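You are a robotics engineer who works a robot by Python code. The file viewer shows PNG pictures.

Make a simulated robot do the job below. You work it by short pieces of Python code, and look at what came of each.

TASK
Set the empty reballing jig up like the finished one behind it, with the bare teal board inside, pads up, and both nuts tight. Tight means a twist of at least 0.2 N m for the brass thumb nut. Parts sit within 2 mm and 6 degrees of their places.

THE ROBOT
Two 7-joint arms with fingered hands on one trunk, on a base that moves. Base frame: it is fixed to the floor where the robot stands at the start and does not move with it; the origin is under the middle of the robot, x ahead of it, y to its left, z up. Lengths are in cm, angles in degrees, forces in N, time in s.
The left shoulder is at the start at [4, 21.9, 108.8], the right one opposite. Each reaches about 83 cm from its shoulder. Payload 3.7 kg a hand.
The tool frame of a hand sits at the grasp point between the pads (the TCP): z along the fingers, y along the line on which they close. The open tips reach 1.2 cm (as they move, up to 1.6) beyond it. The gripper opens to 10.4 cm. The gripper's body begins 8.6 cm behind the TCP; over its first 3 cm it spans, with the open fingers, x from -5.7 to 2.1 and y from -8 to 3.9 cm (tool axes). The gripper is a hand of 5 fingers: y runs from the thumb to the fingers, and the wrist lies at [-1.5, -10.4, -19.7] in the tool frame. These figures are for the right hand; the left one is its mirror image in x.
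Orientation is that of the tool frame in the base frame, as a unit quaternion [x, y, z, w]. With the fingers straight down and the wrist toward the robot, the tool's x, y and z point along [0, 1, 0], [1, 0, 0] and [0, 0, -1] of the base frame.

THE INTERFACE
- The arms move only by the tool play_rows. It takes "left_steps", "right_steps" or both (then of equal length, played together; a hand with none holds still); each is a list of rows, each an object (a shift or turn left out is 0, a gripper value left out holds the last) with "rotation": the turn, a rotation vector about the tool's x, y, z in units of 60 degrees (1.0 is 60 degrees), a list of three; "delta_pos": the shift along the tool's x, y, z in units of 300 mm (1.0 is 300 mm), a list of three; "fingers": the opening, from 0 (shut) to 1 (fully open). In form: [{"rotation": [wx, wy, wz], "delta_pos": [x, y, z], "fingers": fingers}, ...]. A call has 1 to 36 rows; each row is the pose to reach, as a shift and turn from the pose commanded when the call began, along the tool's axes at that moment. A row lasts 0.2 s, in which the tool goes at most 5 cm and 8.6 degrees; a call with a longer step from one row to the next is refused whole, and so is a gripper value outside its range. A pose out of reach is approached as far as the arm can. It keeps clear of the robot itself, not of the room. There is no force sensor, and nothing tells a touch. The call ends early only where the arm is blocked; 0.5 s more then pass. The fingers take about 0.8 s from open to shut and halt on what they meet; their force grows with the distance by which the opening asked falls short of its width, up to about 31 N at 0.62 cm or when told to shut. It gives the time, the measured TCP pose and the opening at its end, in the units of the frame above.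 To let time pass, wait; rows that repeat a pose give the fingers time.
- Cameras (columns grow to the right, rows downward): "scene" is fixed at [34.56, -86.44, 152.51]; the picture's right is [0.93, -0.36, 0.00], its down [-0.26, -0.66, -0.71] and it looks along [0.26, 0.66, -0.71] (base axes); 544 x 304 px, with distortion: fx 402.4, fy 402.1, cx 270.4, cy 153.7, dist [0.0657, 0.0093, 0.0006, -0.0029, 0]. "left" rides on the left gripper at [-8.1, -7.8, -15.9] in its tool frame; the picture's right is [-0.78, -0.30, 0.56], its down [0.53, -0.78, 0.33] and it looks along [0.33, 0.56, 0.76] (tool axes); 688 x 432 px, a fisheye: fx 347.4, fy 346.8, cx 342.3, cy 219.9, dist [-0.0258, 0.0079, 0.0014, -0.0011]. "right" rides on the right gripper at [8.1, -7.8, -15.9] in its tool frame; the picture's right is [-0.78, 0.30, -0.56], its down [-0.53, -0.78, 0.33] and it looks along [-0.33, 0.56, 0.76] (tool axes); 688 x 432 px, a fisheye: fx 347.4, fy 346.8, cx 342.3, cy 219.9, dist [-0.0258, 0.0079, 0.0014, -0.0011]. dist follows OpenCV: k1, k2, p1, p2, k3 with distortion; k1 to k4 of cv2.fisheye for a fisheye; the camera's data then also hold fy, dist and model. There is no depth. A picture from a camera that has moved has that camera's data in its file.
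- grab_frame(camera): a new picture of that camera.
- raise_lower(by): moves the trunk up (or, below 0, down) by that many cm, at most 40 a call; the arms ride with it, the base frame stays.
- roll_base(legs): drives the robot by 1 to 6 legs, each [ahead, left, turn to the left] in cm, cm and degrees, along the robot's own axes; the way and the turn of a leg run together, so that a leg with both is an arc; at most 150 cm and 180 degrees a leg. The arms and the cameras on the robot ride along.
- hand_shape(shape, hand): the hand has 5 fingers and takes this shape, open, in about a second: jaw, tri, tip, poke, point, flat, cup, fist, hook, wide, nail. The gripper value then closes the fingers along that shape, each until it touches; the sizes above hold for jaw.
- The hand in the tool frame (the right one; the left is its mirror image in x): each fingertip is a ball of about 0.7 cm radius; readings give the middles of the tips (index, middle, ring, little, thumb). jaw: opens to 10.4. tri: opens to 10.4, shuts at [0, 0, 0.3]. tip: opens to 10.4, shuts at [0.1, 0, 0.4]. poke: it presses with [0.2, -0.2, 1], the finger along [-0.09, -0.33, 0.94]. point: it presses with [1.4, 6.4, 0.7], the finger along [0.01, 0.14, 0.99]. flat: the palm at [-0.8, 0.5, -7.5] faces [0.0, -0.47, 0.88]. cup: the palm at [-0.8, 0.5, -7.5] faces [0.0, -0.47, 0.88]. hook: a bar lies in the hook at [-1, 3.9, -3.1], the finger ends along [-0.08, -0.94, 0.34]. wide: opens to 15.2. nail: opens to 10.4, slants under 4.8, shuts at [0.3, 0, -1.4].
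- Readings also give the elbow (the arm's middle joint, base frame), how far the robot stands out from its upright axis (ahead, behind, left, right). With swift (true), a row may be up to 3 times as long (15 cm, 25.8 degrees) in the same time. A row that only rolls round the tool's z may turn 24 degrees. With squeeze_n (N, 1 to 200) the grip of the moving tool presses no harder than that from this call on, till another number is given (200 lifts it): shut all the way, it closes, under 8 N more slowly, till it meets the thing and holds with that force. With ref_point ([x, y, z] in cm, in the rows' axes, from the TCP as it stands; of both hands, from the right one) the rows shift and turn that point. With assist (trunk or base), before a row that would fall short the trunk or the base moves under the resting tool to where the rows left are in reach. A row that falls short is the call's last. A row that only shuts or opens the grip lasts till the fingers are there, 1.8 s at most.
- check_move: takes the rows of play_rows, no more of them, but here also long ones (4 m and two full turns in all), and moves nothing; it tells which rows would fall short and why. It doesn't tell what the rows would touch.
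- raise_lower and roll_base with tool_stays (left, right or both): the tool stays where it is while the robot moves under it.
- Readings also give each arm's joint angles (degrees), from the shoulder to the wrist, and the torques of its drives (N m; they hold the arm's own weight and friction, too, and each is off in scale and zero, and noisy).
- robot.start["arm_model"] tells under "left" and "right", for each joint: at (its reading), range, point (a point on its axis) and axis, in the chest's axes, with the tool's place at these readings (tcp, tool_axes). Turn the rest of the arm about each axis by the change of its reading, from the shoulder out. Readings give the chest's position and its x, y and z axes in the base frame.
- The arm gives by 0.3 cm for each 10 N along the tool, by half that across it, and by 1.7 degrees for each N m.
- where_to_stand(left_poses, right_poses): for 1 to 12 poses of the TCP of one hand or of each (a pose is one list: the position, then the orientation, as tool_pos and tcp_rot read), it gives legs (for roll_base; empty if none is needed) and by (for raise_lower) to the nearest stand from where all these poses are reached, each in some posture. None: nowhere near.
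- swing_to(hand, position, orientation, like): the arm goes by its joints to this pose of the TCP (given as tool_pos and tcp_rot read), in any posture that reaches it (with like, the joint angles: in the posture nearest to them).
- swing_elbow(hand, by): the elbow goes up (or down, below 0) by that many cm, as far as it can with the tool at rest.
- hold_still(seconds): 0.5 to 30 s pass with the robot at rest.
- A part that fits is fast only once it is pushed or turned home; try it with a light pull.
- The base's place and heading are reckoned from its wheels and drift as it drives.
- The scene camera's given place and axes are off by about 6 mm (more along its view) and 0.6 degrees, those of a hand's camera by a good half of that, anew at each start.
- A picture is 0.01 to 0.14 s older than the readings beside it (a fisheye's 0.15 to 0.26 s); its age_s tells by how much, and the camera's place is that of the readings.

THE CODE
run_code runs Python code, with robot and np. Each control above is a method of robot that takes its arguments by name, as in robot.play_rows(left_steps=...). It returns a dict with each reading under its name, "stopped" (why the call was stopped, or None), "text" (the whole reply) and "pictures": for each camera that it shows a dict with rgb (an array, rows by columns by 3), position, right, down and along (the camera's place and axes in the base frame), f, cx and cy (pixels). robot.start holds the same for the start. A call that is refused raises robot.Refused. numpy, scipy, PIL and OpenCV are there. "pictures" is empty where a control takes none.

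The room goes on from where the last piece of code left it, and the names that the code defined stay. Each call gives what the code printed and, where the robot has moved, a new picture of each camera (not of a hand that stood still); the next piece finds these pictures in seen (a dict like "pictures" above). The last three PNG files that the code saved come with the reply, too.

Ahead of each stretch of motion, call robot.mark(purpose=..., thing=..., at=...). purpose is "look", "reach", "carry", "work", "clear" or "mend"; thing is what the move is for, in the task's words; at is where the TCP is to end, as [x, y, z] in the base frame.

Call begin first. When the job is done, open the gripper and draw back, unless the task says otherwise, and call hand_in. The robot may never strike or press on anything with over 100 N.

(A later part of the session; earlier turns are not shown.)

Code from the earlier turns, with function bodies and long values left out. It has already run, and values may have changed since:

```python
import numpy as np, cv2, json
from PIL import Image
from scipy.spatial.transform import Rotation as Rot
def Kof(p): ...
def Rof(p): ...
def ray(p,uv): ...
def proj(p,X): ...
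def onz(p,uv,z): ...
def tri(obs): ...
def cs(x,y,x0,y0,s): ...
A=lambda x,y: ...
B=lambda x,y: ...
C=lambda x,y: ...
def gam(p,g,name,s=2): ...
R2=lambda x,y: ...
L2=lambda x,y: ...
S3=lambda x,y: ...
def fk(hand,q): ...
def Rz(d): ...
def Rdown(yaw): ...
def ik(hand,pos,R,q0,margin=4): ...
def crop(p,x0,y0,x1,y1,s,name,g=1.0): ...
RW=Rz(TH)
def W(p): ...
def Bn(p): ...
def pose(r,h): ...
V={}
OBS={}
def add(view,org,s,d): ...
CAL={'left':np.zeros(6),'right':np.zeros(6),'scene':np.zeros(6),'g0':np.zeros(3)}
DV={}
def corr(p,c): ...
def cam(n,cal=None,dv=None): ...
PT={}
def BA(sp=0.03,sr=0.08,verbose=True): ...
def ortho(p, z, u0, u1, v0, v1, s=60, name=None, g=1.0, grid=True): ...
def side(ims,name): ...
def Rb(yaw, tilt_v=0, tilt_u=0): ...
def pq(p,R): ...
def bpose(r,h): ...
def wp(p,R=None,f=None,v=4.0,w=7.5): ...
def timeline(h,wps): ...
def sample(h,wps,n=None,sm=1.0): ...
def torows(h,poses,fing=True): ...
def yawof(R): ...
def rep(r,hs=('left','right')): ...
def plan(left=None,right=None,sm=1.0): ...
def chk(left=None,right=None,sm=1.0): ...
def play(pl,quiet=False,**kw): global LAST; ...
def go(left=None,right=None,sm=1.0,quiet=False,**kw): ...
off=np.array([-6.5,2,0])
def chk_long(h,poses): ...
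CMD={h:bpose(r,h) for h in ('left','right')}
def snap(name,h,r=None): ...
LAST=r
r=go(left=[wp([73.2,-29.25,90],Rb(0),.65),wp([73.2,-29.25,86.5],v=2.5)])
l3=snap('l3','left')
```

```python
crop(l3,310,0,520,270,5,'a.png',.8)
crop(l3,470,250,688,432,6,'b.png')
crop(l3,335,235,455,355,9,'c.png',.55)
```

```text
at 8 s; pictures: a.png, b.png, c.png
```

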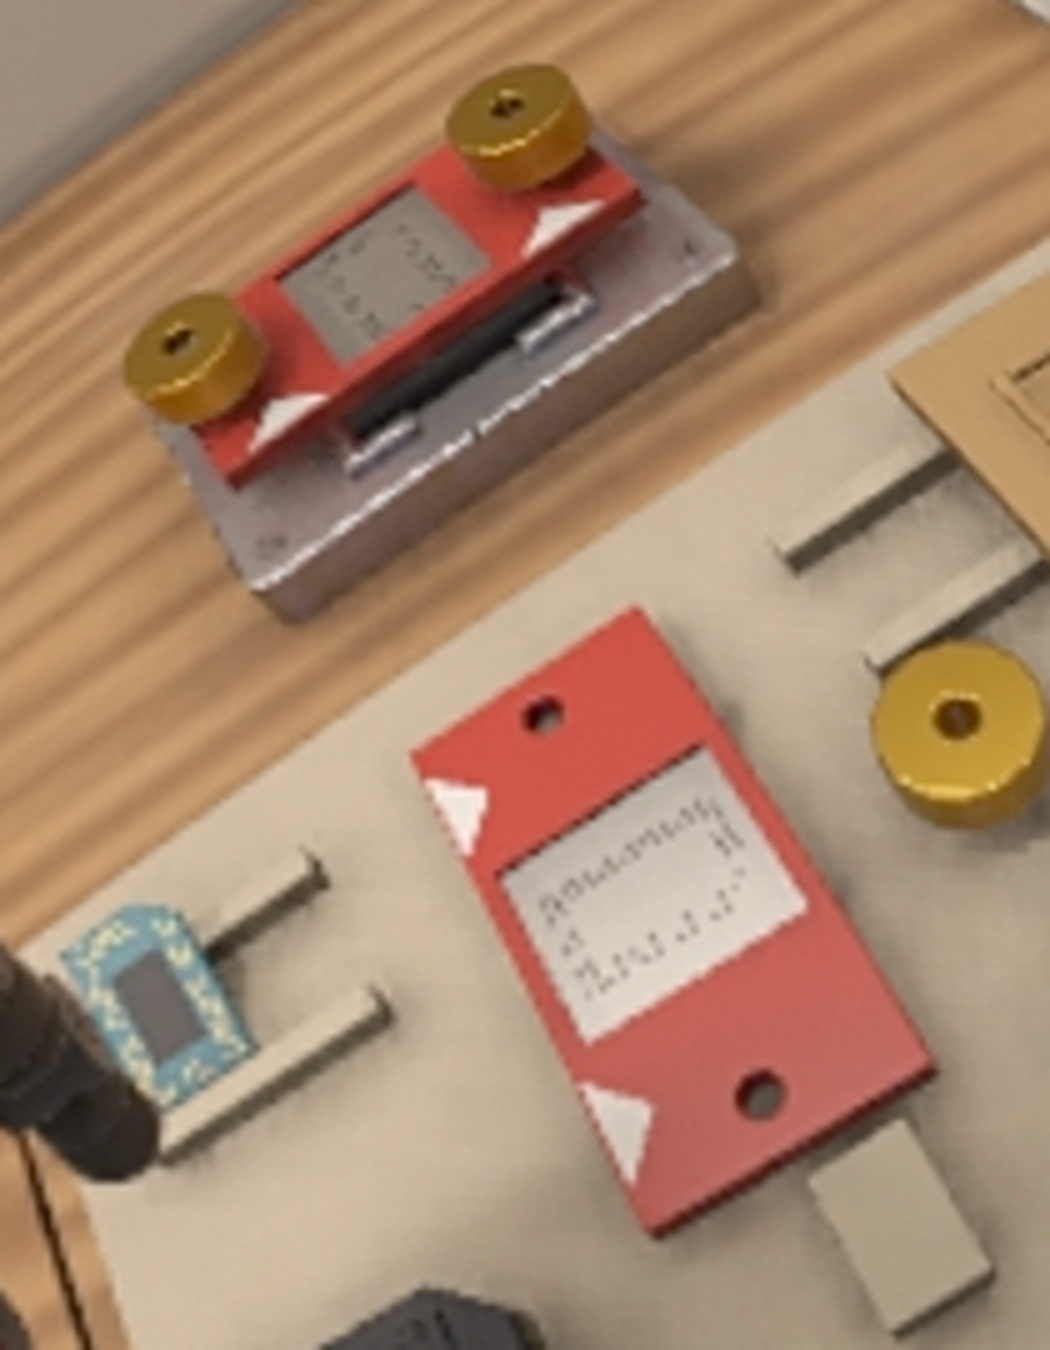

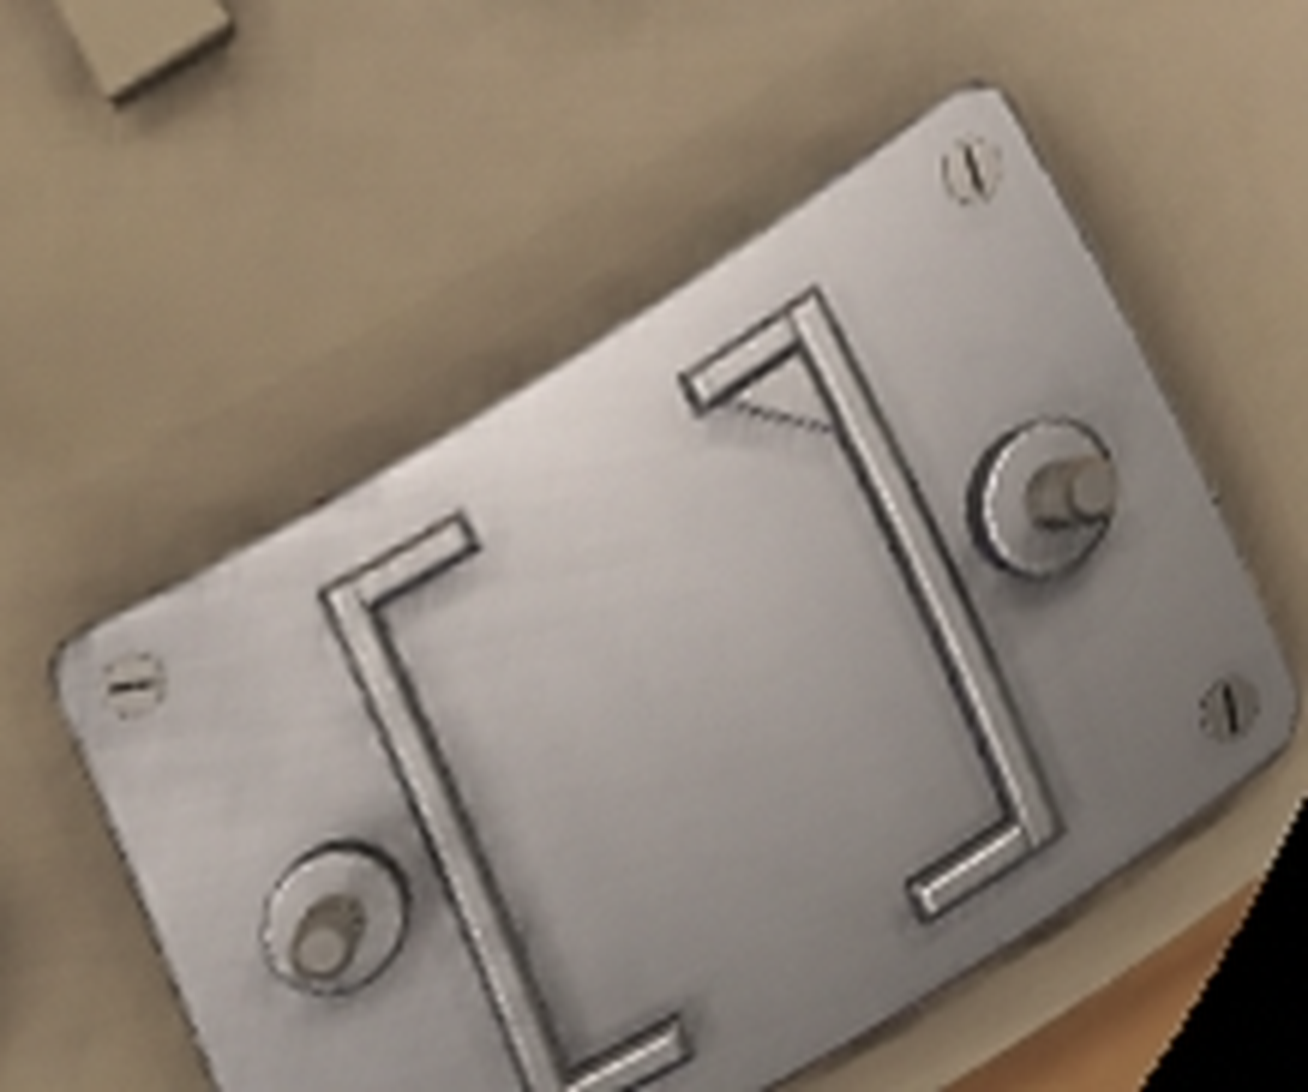

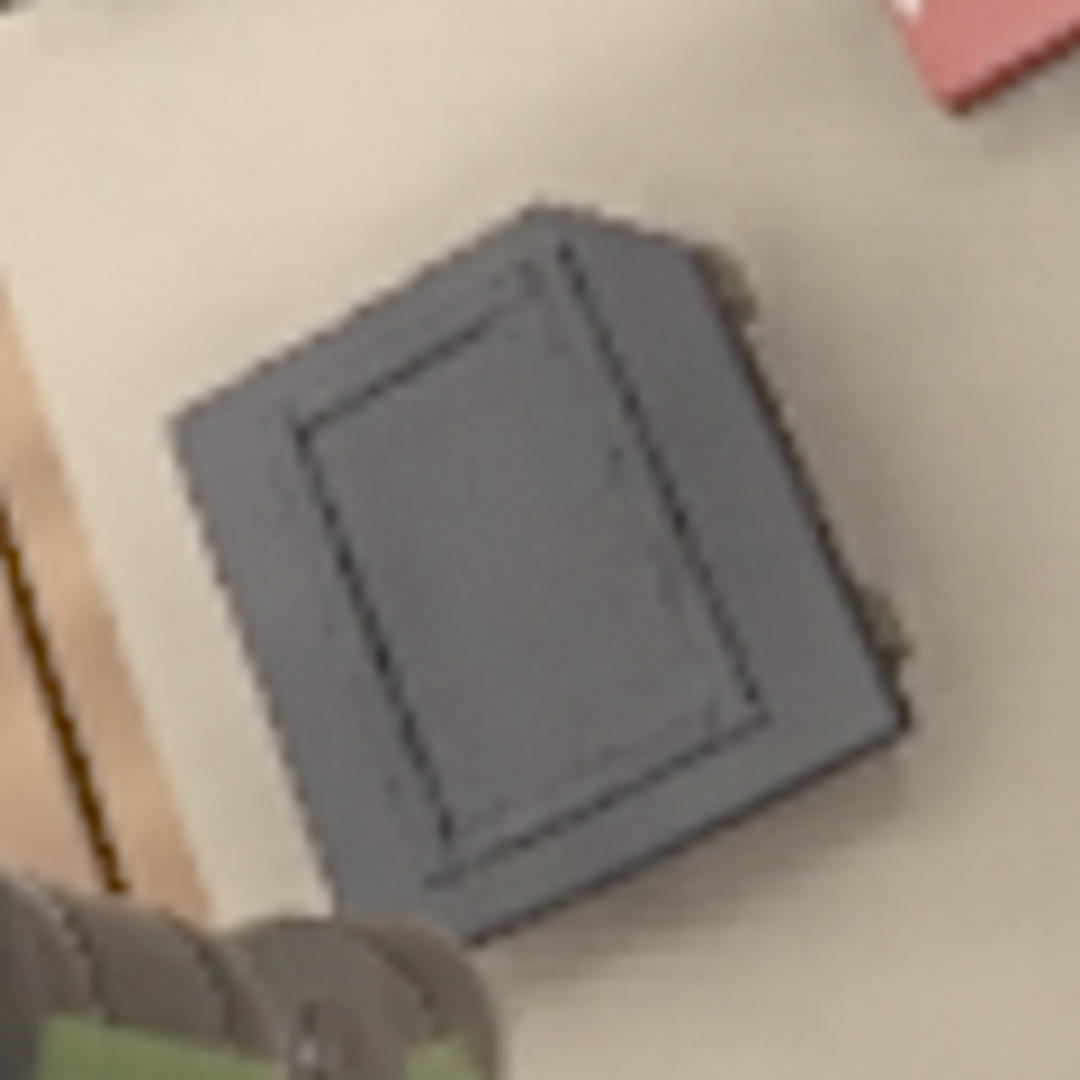

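```python
CAL['g1']=np.zeros(3)
def cam(n,cal=None,dv=None):
    cal=cal or CAL; dv=DV if dv is None else dv; v=V[n]; q=corr(v['p'],cal[v['hand']])
    if n in dv: q=corr(q,dv[n])
    if v['grp']<2:
        g=cal['g%d'%v['grp']]; R=Rz(g[2]); c=np.array([60,-45,0.]); q['position']=R@(q['position']-c)+c+[g[0],g[1],0]
        for a in ('right','down','along'): q[a]=R@q[a]
    return q
SIG={}
def BA(sp=0.05,sr=0.08,verbose=True,show=None):
    names=sorted({k for v,k in OBS}); names=[k for k in names if sum(kk==k for v,kk in OBS)>=2]
    vs=[n for n in V if any(v==n and k in names for v,k in OBS)]
    cams={n:cam(n) for n in vs}
    X0=np.array([PT[k] if k in PT else tri([(cams[v],OBS[v,kk]) for v,kk in OBS if kk==k])[0] for k in names])
    idx={n:np.array([names.index(k) for v,k in OBS if v==n and k in names]) for n in vs}
    uv={n:np.array([OBS[v,k] for v,k in OBS if v==n and k in names]) for n in vs}
    sg={n:np.array([SIG.get((v,k),.4) for v,k in OBS if v==n and k in names])[:,None] for n in vs}
    nv=24+6*len(vs)
    def un(x):
        cal={'left':x[:6],'right':x[6:12],'scene':x[12:18],'g0':x[18:21],'g1':x[21:24]}
        return cal,{n:x[24+6*i:30+6*i] for i,n in enumerate(vs)},x[nv:].reshape(-1,3)
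    pri=np.r_[([.25]*3+[.3]*3)*2,[.6]*6,[1]*6,([sp]*3+[sr]*3)*len(vs)]
    def rv(n,x):
        cal,dv,X=un(x); return ((proj(cam(n,cal,dv),X[idx[n]])-uv[n])/sg[n]).ravel()
    x=np.r_[CAL['left'],CAL['right'],CAL['scene'],CAL['g0'],CAL['g1'],np.concatenate([DV.get(n,np.zeros(6)) for n in vs]),X0.ravel()]
    for it in range(6):
        H=np.zeros((len(x),len(x))); g=np.zeros(len(x)); H[np.arange(nv),np.arange(nv)]+=1/pri**2; g[:nv]+=x[:nv]/pri**2
        for i,n in enumerate(vs):
            r0_=rv(n,x); J=np.zeros((len(r0_),len(x))); o={'left':0,'right':6,'scene':12}[V[n]['hand']]
            cols=list(range(o,o+6))+list(range(24+6*i,30+6*i))+(list(range(18+3*V[n]['grp'],21+3*V[n]['grp'])) if V[n]['grp']<2 else [])
            for c in cols:
                y=x.copy(); y[c]+=1e-4; J[:,c]=(rv(n,y)-r0_)/1e-4
            for a in range(3):
                y=x.copy(); y[nv+a::3]+=1e-4; J[np.arange(len(r0_)),np.repeat(nv+3*idx[n]+a,2)]=(rv(n,y)-r0_)/1e-4
            w=np.repeat(1/(1+(r0_.reshape(-1,2)**2).sum(1)/6),2)
            H+=J.T@(J*w[:,None]); g+=J.T@(w*r0_)
        x=x-np.linalg.solve(H+1e-6*np.eye(len(x)),g)
    sd=np.sqrt(np.diag(np.linalg.inv(H+1e-6*np.eye(len(x)))))
    cal,dv,X=un(x); CAL.update(cal); DV.update(dv)
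    for k,p in zip(names,X): PT[k]=p
    if verbose:
        print({k:v.round(2) for k,v in CAL.items()}); print('sd',sd[:12])
        for n in vs:
            e=np.linalg.norm(proj(cam(n),X[idx[n]])-uv[n],axis=1)
            print(n,len(e),'rms %.2f max %.2f %s'%(np.sqrt((e**2).mean()),e.max(),names[idx[n][e.argmax()]]),dv[n].round(2))
        for i,k in enumerate(names):
            if show is None or k in show: print(k,Bn(PT[k]),'sd',sd[nv+3*i:nv+3*i+3])
FE={}  # name: (ref view, half size)
def patch(n,X,h,s=30):
    b=Bn(X); return ortho(cam(n),b[2],b[0]-h,b[0]+h+1e-6,b[1]-h,b[1]+h+1e-6,s,grid=False).astype(np.float32)
def match(k,n,srch=.6,thr=.75,s=30):
    ref,h=FE[k]; X=onz(cam(ref),OBS[ref,k],PT[k][2])[0]; c=cam(n); u=proj(c,X)[0]
    Hh,Ww=c['rgb'].shape[:2]
    if not(6<u[0]<Ww-6 and 6<u[1]<Hh-6): return None
    a=patch(ref,X,h,s); b=patch(n,X,h+srch,s)
    pa=np.linalg.norm(X-cam(ref)['position'])/350*s; pb=np.linalg.norm(X-c['position'])/350*s
    if pb>pa: a=cv2.GaussianBlur(a,(0,0),max(.6*np.sqrt(pb**2-pa**2),.3))
    else: b=cv2.GaussianBlur(b,(0,0),max(.6*np.sqrt(pa**2-pb**2),.3))
    m=cv2.matchTemplate(b,a,cv2.TM_CCOEFF_NORMED); _,mx,_,(x,y)=cv2.minMaxLoc(m)
    if mx<thr or x in(0,m.shape[1]-1) or y in (0,m.shape[0]-1): return None
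    dx=.5*(m[y,x-1]-m[y,x+1])/(m[y,x-1]-2*m[y,x]+m[y,x+1]); dy=.5*(m[y-1,x]-m[y+1,x])/(m[y-1,x]-2*m[y,x]+m[y+1,x])
    d=np.array([-(y+dy-(m.shape[0]-1)/2),-(x+dx-(m.shape[1]-1)/2),0])/s
    return proj(c,X+W(d))[0],mx
def newfe(k,ref,uv,z,h):
    OBS[ref,k]=np.array(uv,float); SIG[ref,k]=.25; PT[k]=onz(cam(ref),uv,z)[0]; FE[k]=(ref,h)
GONE=set()
def automatch(views,keys=None,srch=.6,thr=.8):
    for n in views:
        got=[]
        for k in keys or FE:
            if n==FE[k][0] or (keys is None and k in GONE): continue
            m=match(k,n,srch,thr)
            if m: OBS[n,k]=m[0]; SIG[n,k]=.25; got.append(k)
            else: OBS.pop((n,k),None)
        print(n,len(got),end='; ')
    print()
OBS.clear(); PT.clear()
a=lambda x,y:cs(x,y,310,0,5); b=lambda x,y:cs(x,y,470,250,6); c=lambda x,y:cs(x,y,335,235,9)
newfe('nut1','l3',(433.3,413.3),81.3,.7); newfe('nut2','l3',a(957,718),81.3,.7)
newfe('redh1','l3',a(760,1095),80.5,.7); newfe('redh2','l3',a(543,715),80.5,.7)
newfe('rt1','l3',a(622,1125),80.5,.8); newfe('rt2','l3',a(462,810),80.5,.8)
newfe('rw1','l3',a(806,908),80.4,.6); newfe('rw2','l3',a(588,1043),80.4,.6);newfe('rFR','l3',a(636,604),80.5,.6)
newfe('fn1','l3',a(178,341),84,.6); newfe('fn2','l3',a(507,106),84,.6)
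newfe('ft1','l3',a(286,415),83,.7); newfe('ft2','l3',a(562,220),83,.7)
newfe('board','l3',a(158,1010),80.6,1.)
newfe('blueh1','l3',(552.3,199.5),81.2,.7); newfe('blueh2','l3',(635.3,139),81.2,.7)
newfe('bt1','l3',(579,218),81.2,.8); newfe('bt2','l3',(648,165),81.2,.8); newfe('bw1','l3',(587,206),81.1,.6);newfe('bw2','l3',(604,139),81.1,.6)
newfe('mat_c','l3',(544,34),80,1.); newfe('gmat','l3',(590,32),80,1.); newfe('nFL','l3',c(172,424),81.2,.7); newfe('nCh','l3',c(540,203),81.2,.6)
newfe('jFL','l3',b(133,684),81.5,.45); newfe('jFR','l3',b(970,172),81.5,.45); newfe('jNR','l3',b(1228,710),81.5,.45)
newfe('orange','l3',(527,78),81.2,1.3)
newfe('green','l3',(298,385),81,1.5)
CAL['g0']=CAL['g0']*1
automatch(['l2','r2','l1','r1','l0','r0','sc'],srch=1.0); BA(verbose=False)
automatch(['l2','r2','l1','r1','l0','r0','sc'],srch=.4); BA()
```

```text
l2 24; r2 23; l1 24; r1 24; l0 14; r0 15; sc 20; 
l2 24; r2 23; l1 24; r1 24; l0 14; r0 15; sc 20; 
{'left': array([-0.12,  0.22,  0.02,  0.09, -0.15, -0.01]), 'right': array([ 0.39, -0.02,  0.07, -0.31,  0.14, -0.21]), 'scene': array([-0.45,  0.31,  0.89,  0.41, -0.04,  0.32]), 'g0': array([ 0.16, -0.73, -0.11]), 'g1': array([-0.13,  0.26,  0.01])}
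sd [0.18 0.18 0.18 0.13 0.13 0.16 0.18 0.18 0.18 0.16 0.12 0.17]
l0 14 rms 0.34 max 1.08 bw2 [ 0.01  0.01 -0.01 -0.03  0.06  0.01]
r0 15 rms 0.30 max 0.78 jNR [ 0.01 -0.02  0.01  0.02  0.    0.02]
sc 20 rms 0.36 max 1.31 rFR [-0.    0.    0.01  0.01 -0.    0.01]
l1 24 rms 0.24 max 0.60 fn2 [ 0.   -0.02  0.    0.06 -0.02 -0.01]
r1 24 rms 0.15 max 0.41 rw2 [-0.02  0.01 -0.01 -0.03 -0.02 -0.05]
l2 24 rms 0.22 max 0.59 fn2 [-0.01  0.01 -0.    0.01 -0.04  0.04]
r2 23 rms 0.15 max 0.42 rFR [ 0.02  0.01  0.   -0.02  0.03  0.02]
l3 27 rms 0.16 max 0.38 nCh [-0.01  0.    0.01 -0.04 -0.01 -0.04]
blueh1 [ 72.6  -41.6   81.64] sd [0.2  0.19 0.21]
blueh2 [ 72.5  -49.19  81.6 ] sd [0.2  0.19 0.21]
board [ 82.44 -28.09  81.08] sd [0.23 0.21 0.23]
bt1 [ 70.61 -42.35  81.63] sd [0.2  0.19 0.21]
bt2 [ 70.59 -48.6   81.62] sd [0.2  0.19 0.21]
bw1 [ 70.97 -43.27  81.55] sd [0.2  0.19 0.21]
bw2 [ 73.94 -47.37  81.42] sd [0.2  0.19 0.21]
fn1 [ 92.33 -34.77  84.51] sd [0.23 0.22 0.23]
fn2 [ 92.37 -42.37  84.44] sd [0.22 0.21 0.23]
ft1 [ 90.42 -35.48  83.07] sd [0.23 0.21 0.23]
ft2 [ 90.41 -41.73  83.04] sd [0.22 0.21 0.23]
gmat [ 83.02 -55.22  80.22] sd [0.22 0.2  0.23]
jFL [ 65.8  -33.53  81.77] sd [0.2  0.19 0.21]
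jFR [ 65.71 -43.09  81.85] sd [0.2  0.19 0.21]
jNR [ 59.71 -43.07  81.76] sd [0.2  0.19 0.21]
mat_c [ 85.6  -51.64  80.36] sd [0.22 0.2  0.23]
nCh [ 75.25 -30.52  81.62] sd [0.21 0.2  0.22]
nFL [ 75.23 -26.97  81.64] sd [0.21 0.2  0.22]
nut1 [ 64.42 -29.02  81.72] sd [0.21 0.2  0.21]
nut2 [ 78.07 -41.1   81.72] sd [0.21 0.2  0.22]
rFR [ 83.98 -38.41  80.64] sd [0.22 0.2  0.23]
redh1 [ 75.31 -35.85  80.98] sd [0.21 0.2  0.22]
redh2 [ 82.92 -36.1   80.97] sd [0.22 0.2  0.23]
rt1 [ 76.06 -33.95  80.99] sd [0.21 0.2  0.22]
rt2 [ 82.26 -34.17  80.99] sd [0.22 0.2  0.22]
rw1 [ 77.36 -37.78  80.95] sd [0.21 0.2  0.22]
rw2 [ 77.58 -34.09  80.82] sd [0.22 0.2  0.23]
at 8 s; pictures: none, as the robot has not moved
```

```python
def toolpose(n):
    v=V[n]; p=v['p']; sx=-1 if v['hand']=='left' else 1
    return pose(v['st'],v['hand'])
def sphere_outline(c,X,rad):
    d=X-c['position']; d/=np.linalg.norm(d); a=np.cross(d,[0,0,1.]); a/=np.linalg.norm(a); b=np.cross(d,a)
    t=np.linspace(0,2*np.pi,40); return proj(c,X+rad*(np.outer(np.cos(t),a)+np.outer(np.sin(t),b)))
def overlay(n,box,s,lines=(),pts=(),name='a.png',g=1.0,col=(0,255,255)):
    c=cam(n); x0,y0,x1,y1=box; im=c['rgb'][y0:y1,x0:x1]
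    im=(255*(im/255.)**g).astype(np.uint8); im=np.array(Image.fromarray(im).resize(((x1-x0)*s,(y1-y0)*s),Image.LANCZOS))
    T=lambda u:(np.array(u)-[x0,y0]+.5)*s-.5
    for L in lines: cv2.polylines(im,[np.round(T(L)*8).astype(np.int32)],False,col,1,cv2.LINE_AA,3)
    for u in pts: cv2.circle(im,tuple(np.round(T(u)*8).astype(int)),16,(255,0,255),-1,cv2.LINE_AA,3)
    if name: Image.fromarray(im).save(name)
    return im
def tipsW(n):
    v=V[n]; p,R=toolpose(n); return p+np.array(v['st'][v['hand']+'_fingertips'])@R.T
def tiplines(n,ids=(0,4)):
    v=V[n]; c=corr(v['p'],CAL[v['hand']]); return [sphere_outline(c,t,.7) for t in tipsW(n)[list(ids)]]
overlay('l3',(290,180,420,400),5,tiplines('l3'),name='a.png',g=.6)
overlay('l2',(290,170,420,420),5,tiplines('l2'),name='b.png',g=.6)
overlay('r2',(260,170,430,420),5,tiplines('r2',(0,1,2,4)),name='c.png',g=.6)
```

```text
at 8 s; pictures: a.png, b.png, c.png
```

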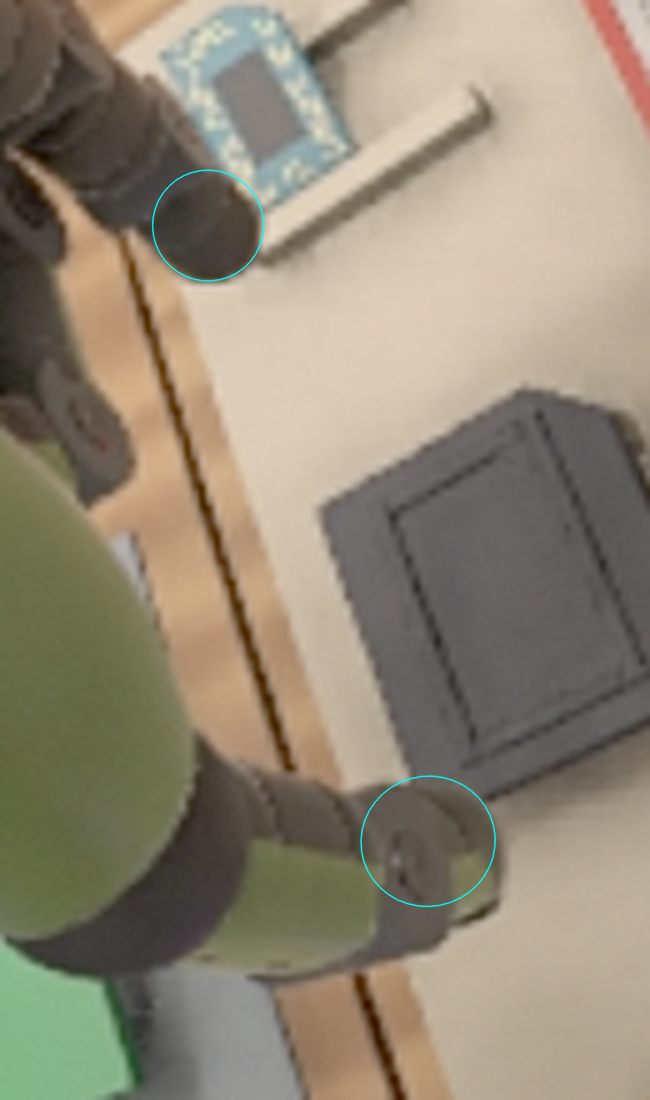

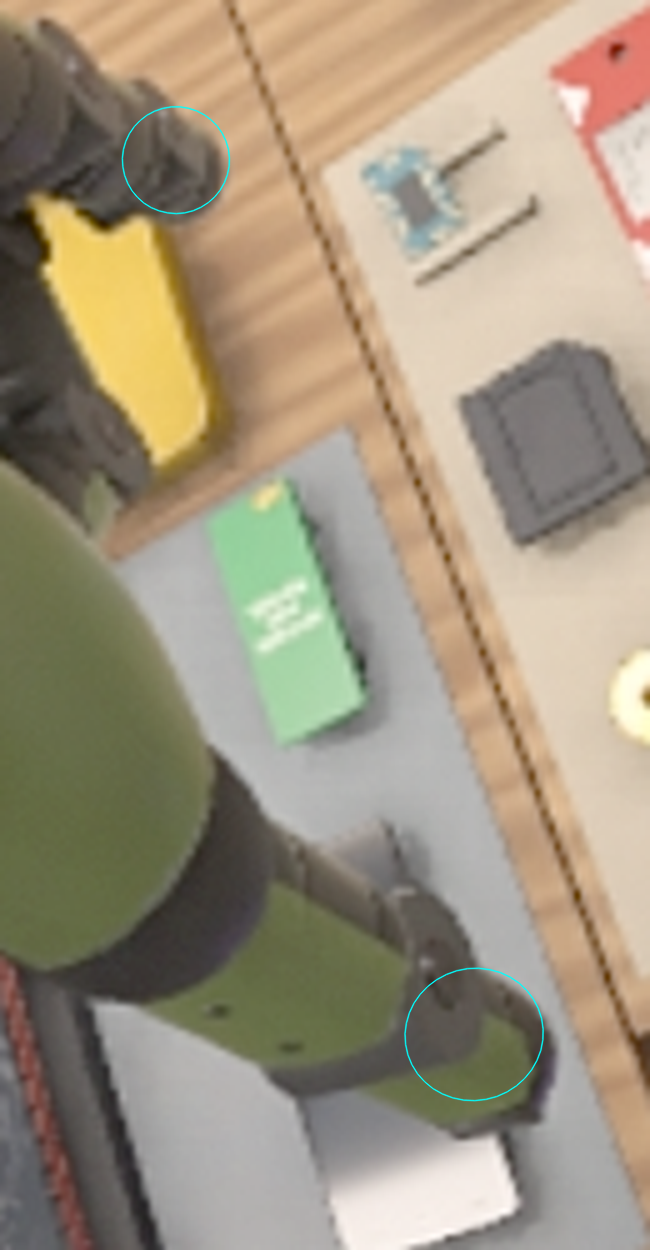

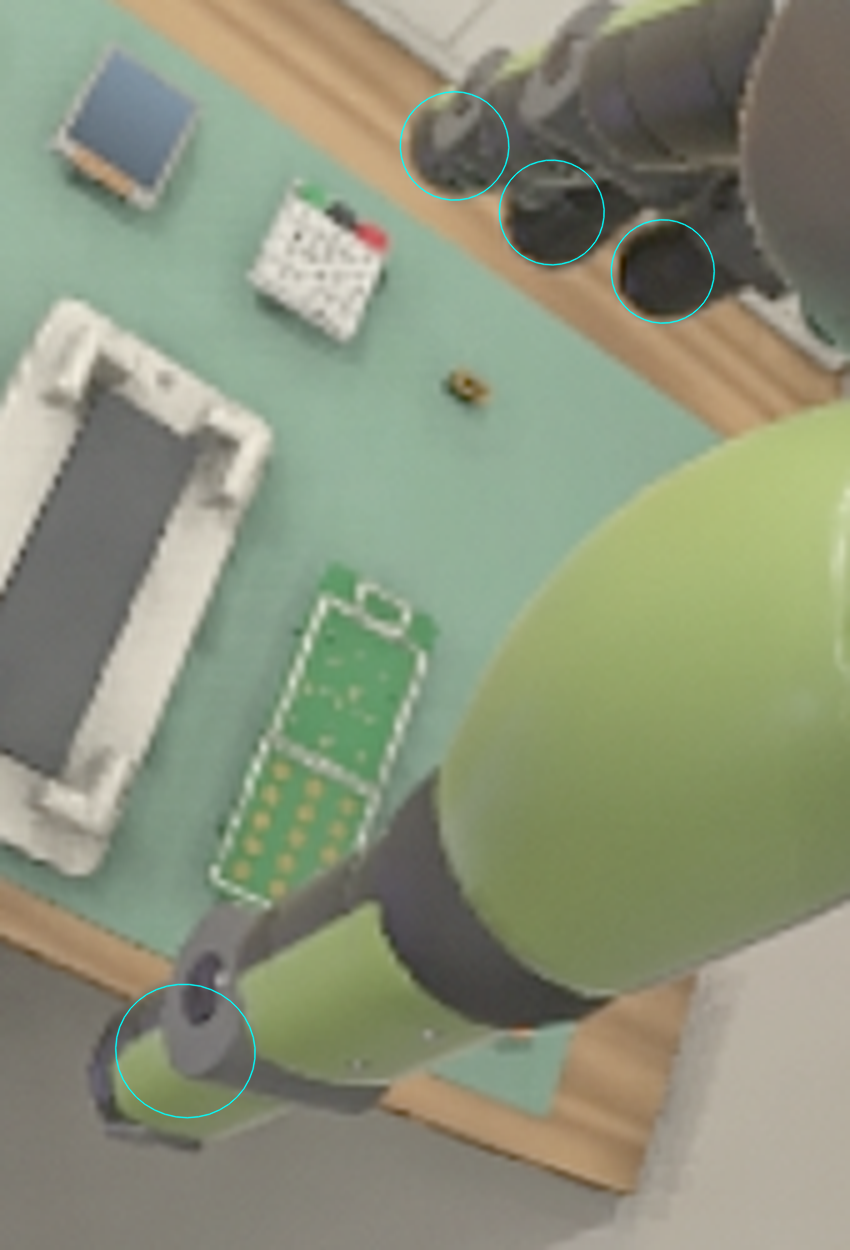

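```python
side([ortho(cam('l3'),81.63,69.5,76.5,-33,-26,110,g=.6),ortho(cam('r2'),81.63,69.5,76.5,-33,-26,110,g=.6)],'a.png')
ortho(cam('l3'),81.8,58.5,67,-44.5,-32,120,name='b.png')
ortho(cam('l3'),81.05,78.5,85.5,-33,-26,130,name='c.png')
```

```text
at 8 s; pictures: a.png, b.png, c.png
```

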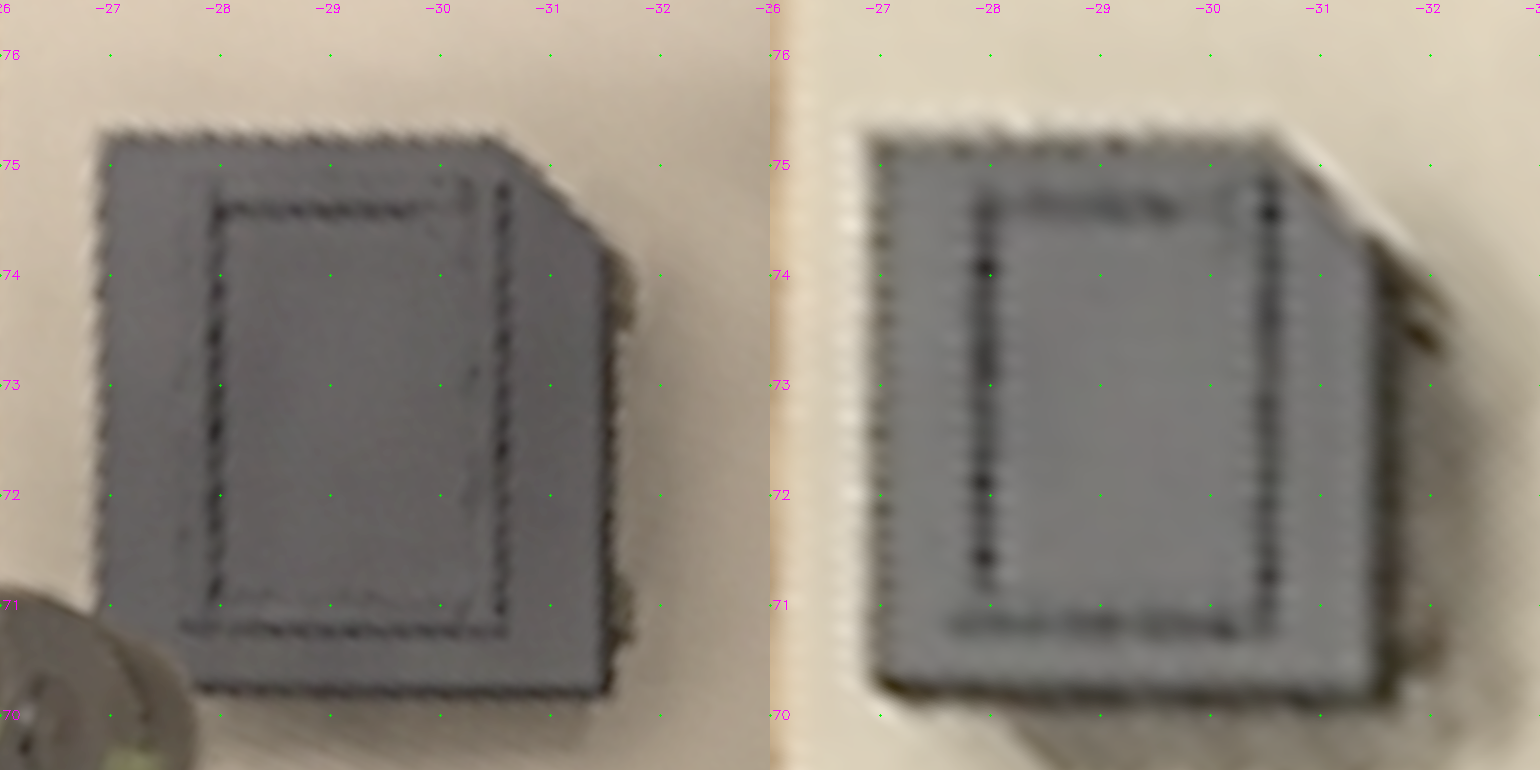

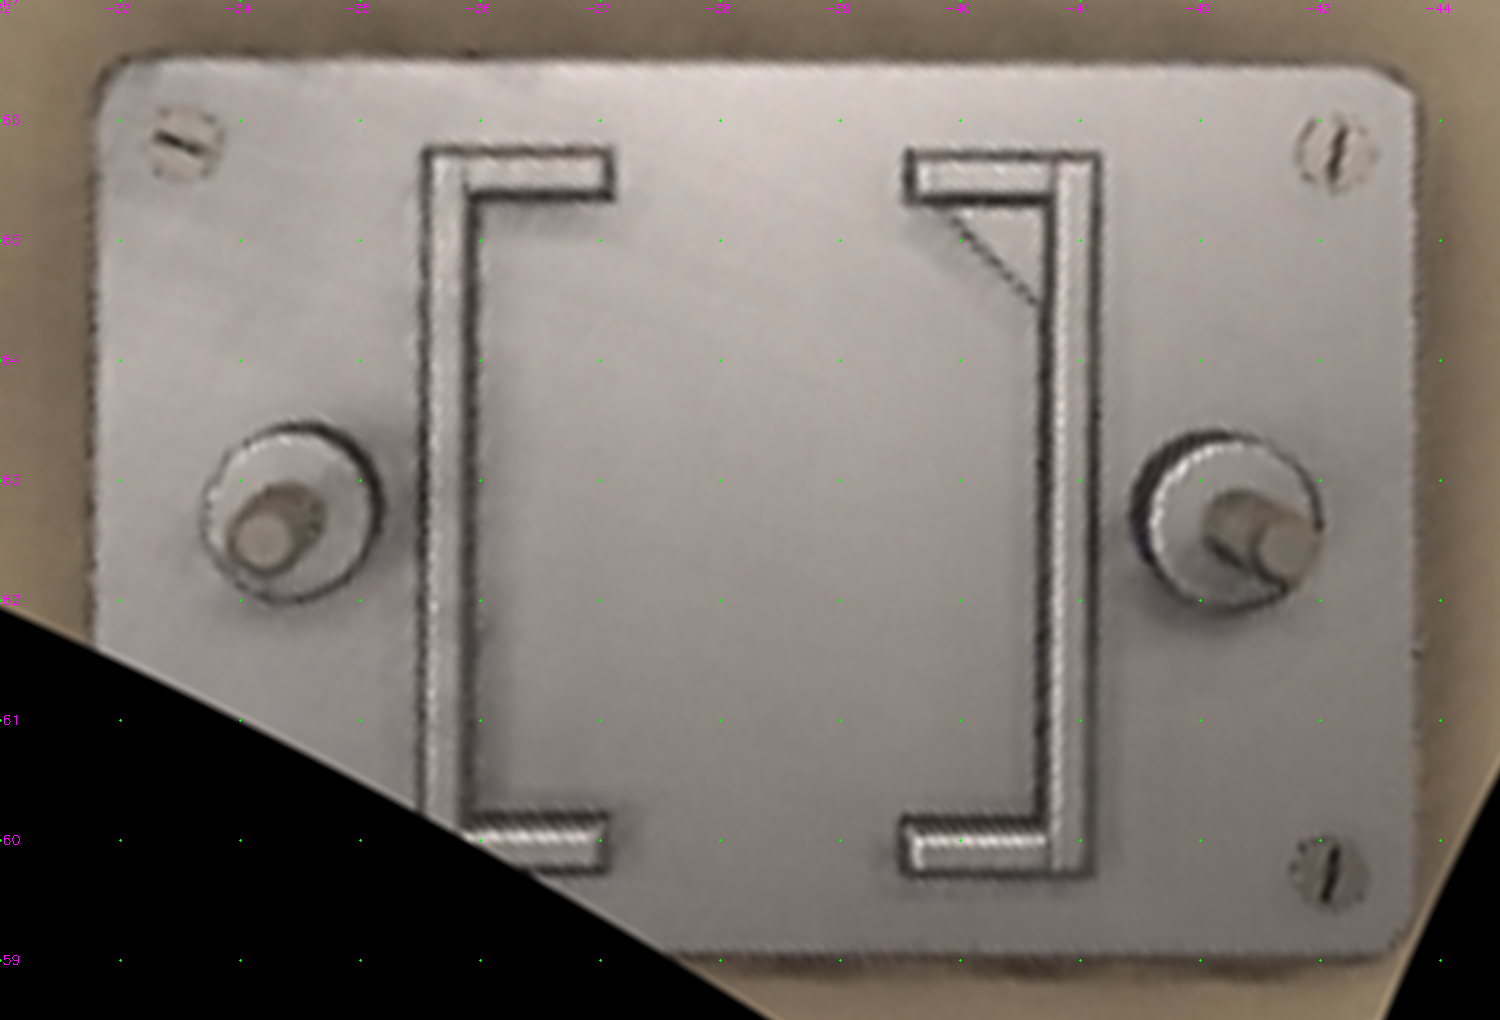

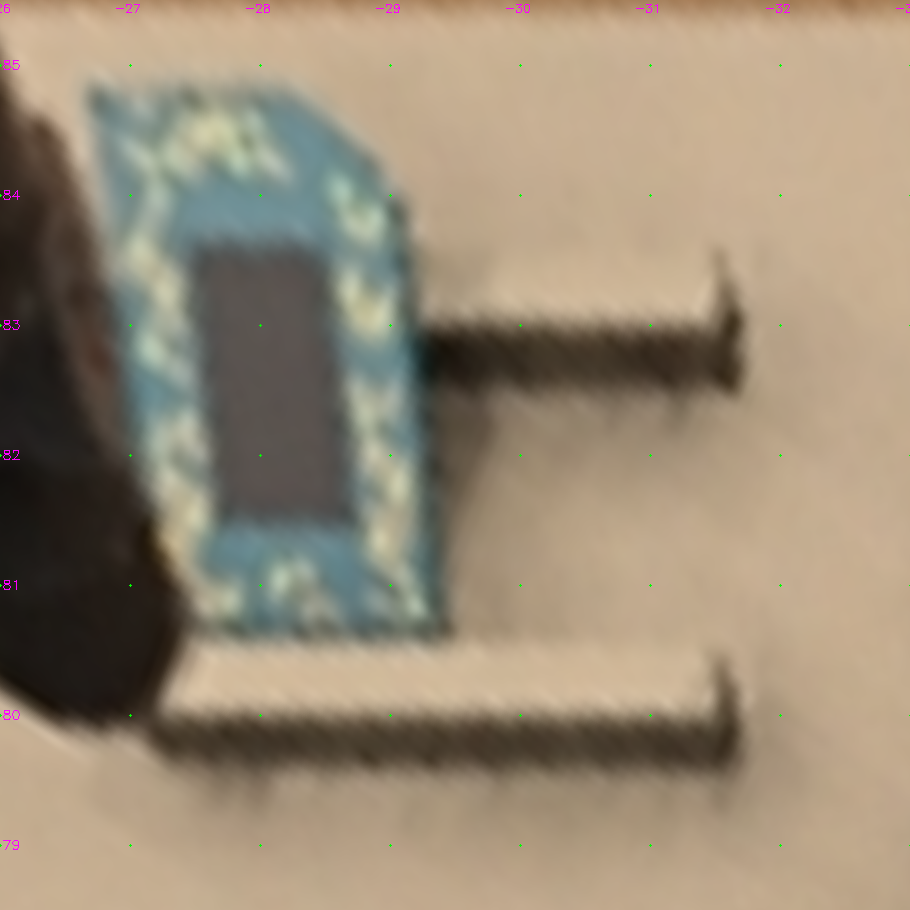

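```python
def sync(h,k=.6):
    p,R=bpose(LAST,h); p0,Ra=CMD[h]
    CMD[h]=(p0+k*(p-p0),Rot.from_rotvec(k*Rot.from_matrix(R@Ra.T).as_rotvec()).as_matrix()@Ra)
sync('left',.8)
def grip(h,f,**kw):
    p,R=CMD[h]; return play({h:[(p,R,f)]},**kw)
robot.mark(purpose="reach",thing="black nest",at=list(W([72.8,-29.2,82.0])))
r=go(left=[wp([72.8,-29.2,83.5],Rb(0),.58,v=2),wp([72.8,-29.2,82.0],v=1)])
l4=snap('l4','left')
overlay('l4',(260,190,440,400),5,tiplines('l4'),name='a.png',g=.6)
```

```text
t 9.2 stopped None
left [ 72.85 -29.26  82.12] err [ 0.05 -0.06  0.12] [-0.09  0.07  0.14] yaw 0.1 w 5.9 
  q [100.7, 12.9, -115.3, 104.7, 55.1, -69.7, 104.3] tq [13.78, 0.58, 6.85, -1.71, -0.78, -0.14, 0.11] 
  tips [[0.02, 3.75, 0.36], [0.92, -0.43, -4.7], [2.42, -0.72, -5.51], [3.69, -0.81, -6.2], [-0.01, -3.82, 0.17]]
at 9 s; pictures: scene, left, a.png
```

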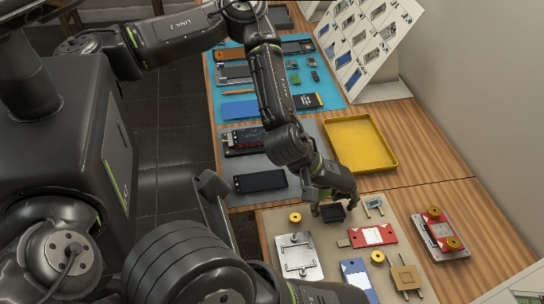

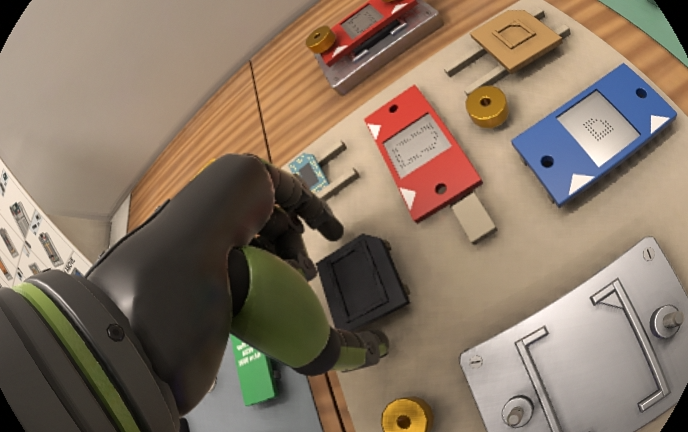

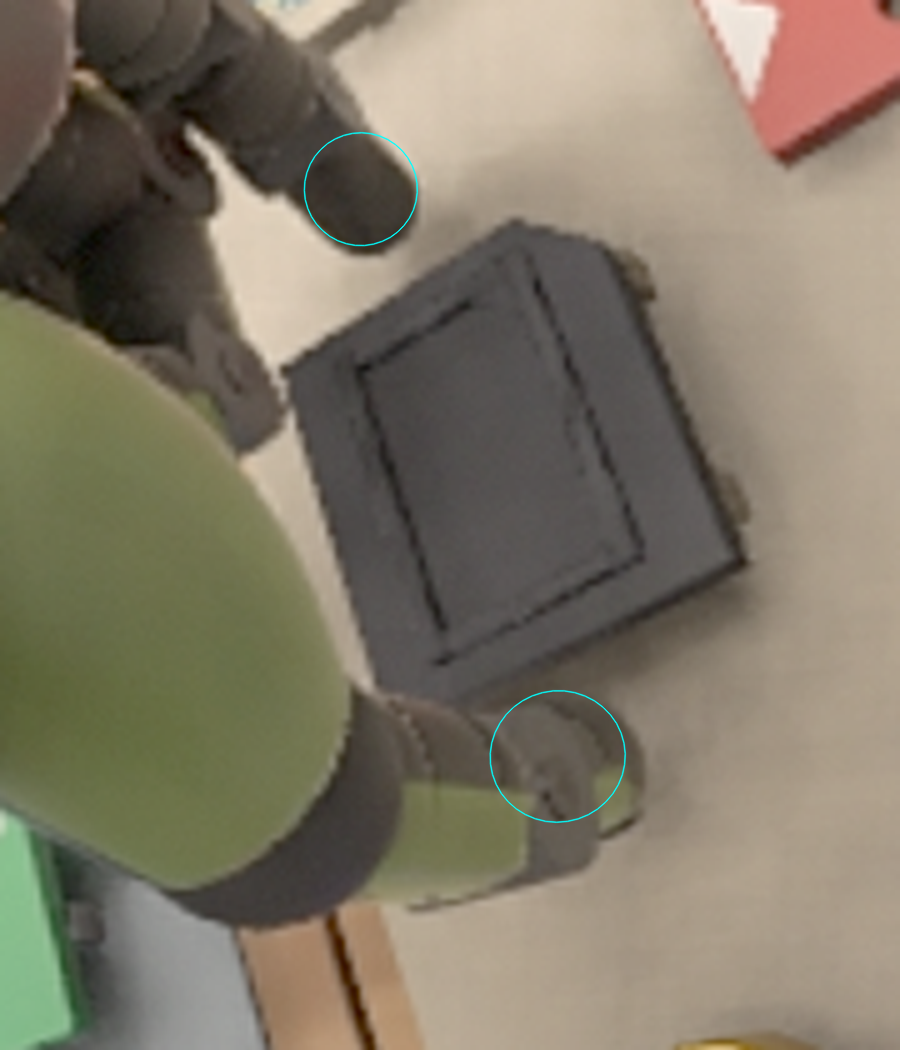

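```python
automatch(['l4'],srch=.5); BA(show=['nFL','nCh','jFL','jFR','jNR','redh1','nut1','board'])
def toolfit(n):
    # tool pose (bench axes) after the per-view correction
    v=V[n]; c0=corr(v['p'],CAL[v['hand']]); c1=cam(n); p,R=toolpose(n)
    D=Rof(c1)@Rof(c0).T; return Bn(c1['position']+D@(p-c0['position'])),RW.T@D@R
print(toolfit('l4')[0],toolfit('l3')[0])
```

```text
l4 20; 
{'left': array([-0.16,  0.25,  0.06,  0.09,  0.01, -0.  ]), 'right': array([ 0.41,  0.01,  0.07, -0.45,  0.19, -0.25]), 'scene': array([-0.4 ,  0.35,  0.68,  0.29, -0.  ,  0.39]), 'g0': array([ 0.11, -0.59, -0.13]), 'g1': array([-0.16,  0.24,  0.01])}
sd [0.18 0.18 0.18 0.12 0.12 0.16 0.18 0.18 0.18 0.15 0.12 0.16]
l0 14 rms 0.34 max 1.07 bw2 [ 0.02  0.02 -0.01 -0.05  0.06  0.02]
r0 15 rms 0.30 max 0.76 jNR [ 0.   -0.02  0.01  0.01 -0.01  0.01]
sc 20 rms 0.39 max 1.43 rFR [-0.    0.    0.    0.01 -0.    0.01]
l1 24 rms 0.24 max 0.59 fn2 [ 0.   -0.02 -0.    0.07 -0.01 -0.02]
r1 24 rms 0.16 max 0.42 rw2 [-0.02  0.   -0.02 -0.02 -0.02 -0.05]
l2 24 rms 0.23 max 0.60 fn2 [ 0.    0.01 -0.01  0.02 -0.01  0.04]
r2 23 rms 0.18 max 0.61 rFR [ 0.03  0.02  0.   -0.03  0.04  0.02]
l3 28 rms 0.16 max 0.37 rw2 [ 0.1  -0.01  0.08 -0.03  0.05 -0.03]
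l4 20 rms 0.84 max 3.70 bw2 [-0.12  0.02 -0.05 -0.   -0.09 -0.01]
board [ 82.51 -28.15  80.81] sd [0.21 0.2  0.22]
jFL [ 65.81 -33.59  81.54] sd [0.19 0.19 0.2 ]
jFR [ 65.7  -43.19  81.65] sd [0.19 0.19 0.2 ]
jNR [ 59.66 -43.16  81.57] sd [0.19 0.19 0.2 ]
nCh [ 75.29 -30.59  81.37] sd [0.2  0.19 0.21]
nFL [ 75.27 -27.02  81.38] sd [0.2  0.2  0.21]
nut1 [ 64.42 -29.06  81.49] sd [0.2  0.19 0.2 ]
redh1 [ 75.33 -35.93  80.73] sd [0.2  0.19 0.2 ]
[ 72.85 -29.14  82.24] [ 73.15 -29.16  86.51]
at 9 s; pictures: none, as the robot has not moved
```

```python
def prune(th=1.0):
    for (v,k) in list(OBS):
        if k in PT and not (k in FE and FE[k][0]==v):
            e=np.linalg.norm(proj(cam(v),PT[k])[0]-OBS[v,k])
            if e>th: print('drop',v,k,round(e,1),end='; '); OBS.pop((v,k))
    print()
for k in ('bw1','bw2','rw1','rw2','rFR'):
    FE.pop(k,None)
    for v in V: OBS.pop((v,k),None)
print({k:(proj(cam('l4'),PT[k])[0]-OBS[v,k]).round(1).tolist() for v,k in OBS if v=='l4'})
prune(1.0); BA(sp=.07,show=['nFL','nCh','jFL','jFR','jNR','redh1','redh2','nut1','board','mat_c'])
print(toolfit('l4')[0],toolfit('l3')[0],toolfit('l2')[0])
for n in ('l2','l3','l4'):
    p,R=toolpose(n); print(n,R.T@(V[n]['p']['position']-p), V[n]['p']['age_s'])
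```

```text
{'nut2': [-0.0, -0.0], 'redh1': [-0.2, -0.2], 'redh2': [-0.1, -0.1], 'rt1': [-0.1, 0.0], 'rt2': [-0.0, -0.1], 'ft1': [-0.0, -0.1], 'ft2': [-0.0, -0.0], 'blueh1': [-0.0, -0.1], 'blueh2': [0.1, 0.1], 'bt1': [-0.0, 0.0], 'bt2': [0.0, 0.0], 'nCh': [-0.0, 0.1], 'jFL': [0.0, 0.1], 'jFR': [0.0, 0.0], 'orange': [-0.0, 0.0]}

{'left': array([-0.16,  0.24,  0.05,  0.12, -0.03,  0.  ]), 'right': array([ 0.39,  0.02,  0.07, -0.41,  0.2 , -0.22]), 'scene': array([-0.31,  0.27,  0.68,  0.24, -0.04,  0.37]), 'g0': array([ 0.09, -0.58, -0.14]), 'g1': array([-0.18,  0.23,  0.01])}
sd [0.18 0.18 0.18 0.13 0.13 0.16 0.18 0.18 0.18 0.16 0.13 0.17]
l0 13 rms 0.19 max 0.49 nFL [ 0.03  0.02 -0.02 -0.04  0.05  0.02]
r0 14 rms 0.31 max 0.76 jNR [ 0.   -0.03  0.02  0.02  0.    0.01]
sc 15 rms 0.22 max 0.63 nCh [-0.    0.    0.01  0.   -0.    0.01]
l1 19 rms 0.23 max 0.58 fn2 [ 0.   -0.03 -0.    0.05 -0.01 -0.01]
r1 19 rms 0.11 max 0.17 nCh [-0.02  0.01 -0.02 -0.02 -0.02 -0.04]
l2 19 rms 0.22 max 0.60 fn2 [ 0.    0.01 -0.02  0.01  0.01  0.04]
r2 18 rms 0.11 max 0.25 board [ 0.05  0.03  0.01 -0.03  0.03  0.02]
l3 23 rms 0.13 max 0.34 nCh [ 0.1  -0.01  0.09 -0.02  0.03 -0.04]
l4 15 rms 0.09 max 0.23 redh1 [-0.14  0.03 -0.04  0.01 -0.09 -0.01]
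board [ 82.53 -28.14  80.83] sd [0.22 0.21 0.23]
jFL [ 65.83 -33.57  81.55] sd [0.2  0.19 0.21]
jFR [ 65.71 -43.18  81.64] sd [0.19 0.19 0.21]
jNR [ 59.68 -43.15  81.55] sd [0.19 0.19 0.21]
mat_c [ 85.66 -51.79  80.16] sd [0.22 0.2  0.23]
nCh [ 75.32 -30.57  81.38] sd [0.21 0.2  0.22]
nFL [ 75.3  -27.    81.39] sd [0.21 0.2  0.22]
nut1 [ 64.44 -29.04  81.49] sd [0.2  0.2  0.21]
redh1 [ 75.36 -35.92  80.74] sd [0.21 0.2  0.21]
redh2 [ 83.   -36.18  80.73] sd [0.22 0.2  0.22]
[ 72.85 -29.13  82.24] [ 73.15 -29.15  86.51] [ 60.19 -34.14 109.04]
l2 [ -8.2   -8.03 -15.89] 0.174
l3 [ -8.28  -7.93 -15.9 ] 0.173
l4 [ -8.17  -7.92 -15.79] 0.16
at 9 s; pictures: none, as the robot has not moved
```

```python
g=robot.grab_frame(camera='left'); print(g.keys()); print(g['text'])
p=g['pictures']['left']; print(p['position'],l4['position'],p['age_s'])
V['l4b']=dict(p=p,hand='left',grp=2,st=LAST); DV['l4b']=DV['l4'].copy()
automatch(['l4b'],srch=.5)
print({k:(OBS['l4b',k]-OBS['l4',k]).round(1).tolist() for v,k in OBS if v=='l4b' and ('l4',k) in OBS})
```

```text
dict_keys(['stopped', 'text', 'taken', 'pictures'])
taken
[ 56.97 -48.74  97.93] [ 56.97 -48.74  97.93] 0.16
l4b 16; 
{'nut2': [0.0, -0.1], 'redh1': [-0.0, -0.0], 'redh2': [-0.0, -0.0], 'rt1': [0.0, -0.0], 'rt2': [0.0, -0.0], 'ft1': [-0.0, 0.0], 'ft2': [-0.0, -0.0], 'blueh1': [-0.0, 0.0], 'blueh2': [-0.0, -0.0], 'bt1': [-0.0, 0.0], 'bt2': [-0.0, -0.0], 'nCh': [-0.1, -0.1], 'jFL': [0.4, -0.0], 'jFR': [0.1, 0.1], 'orange': [-0.0, 0.0]}
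at 9 s; pictures: none, as the robot has not moved
```

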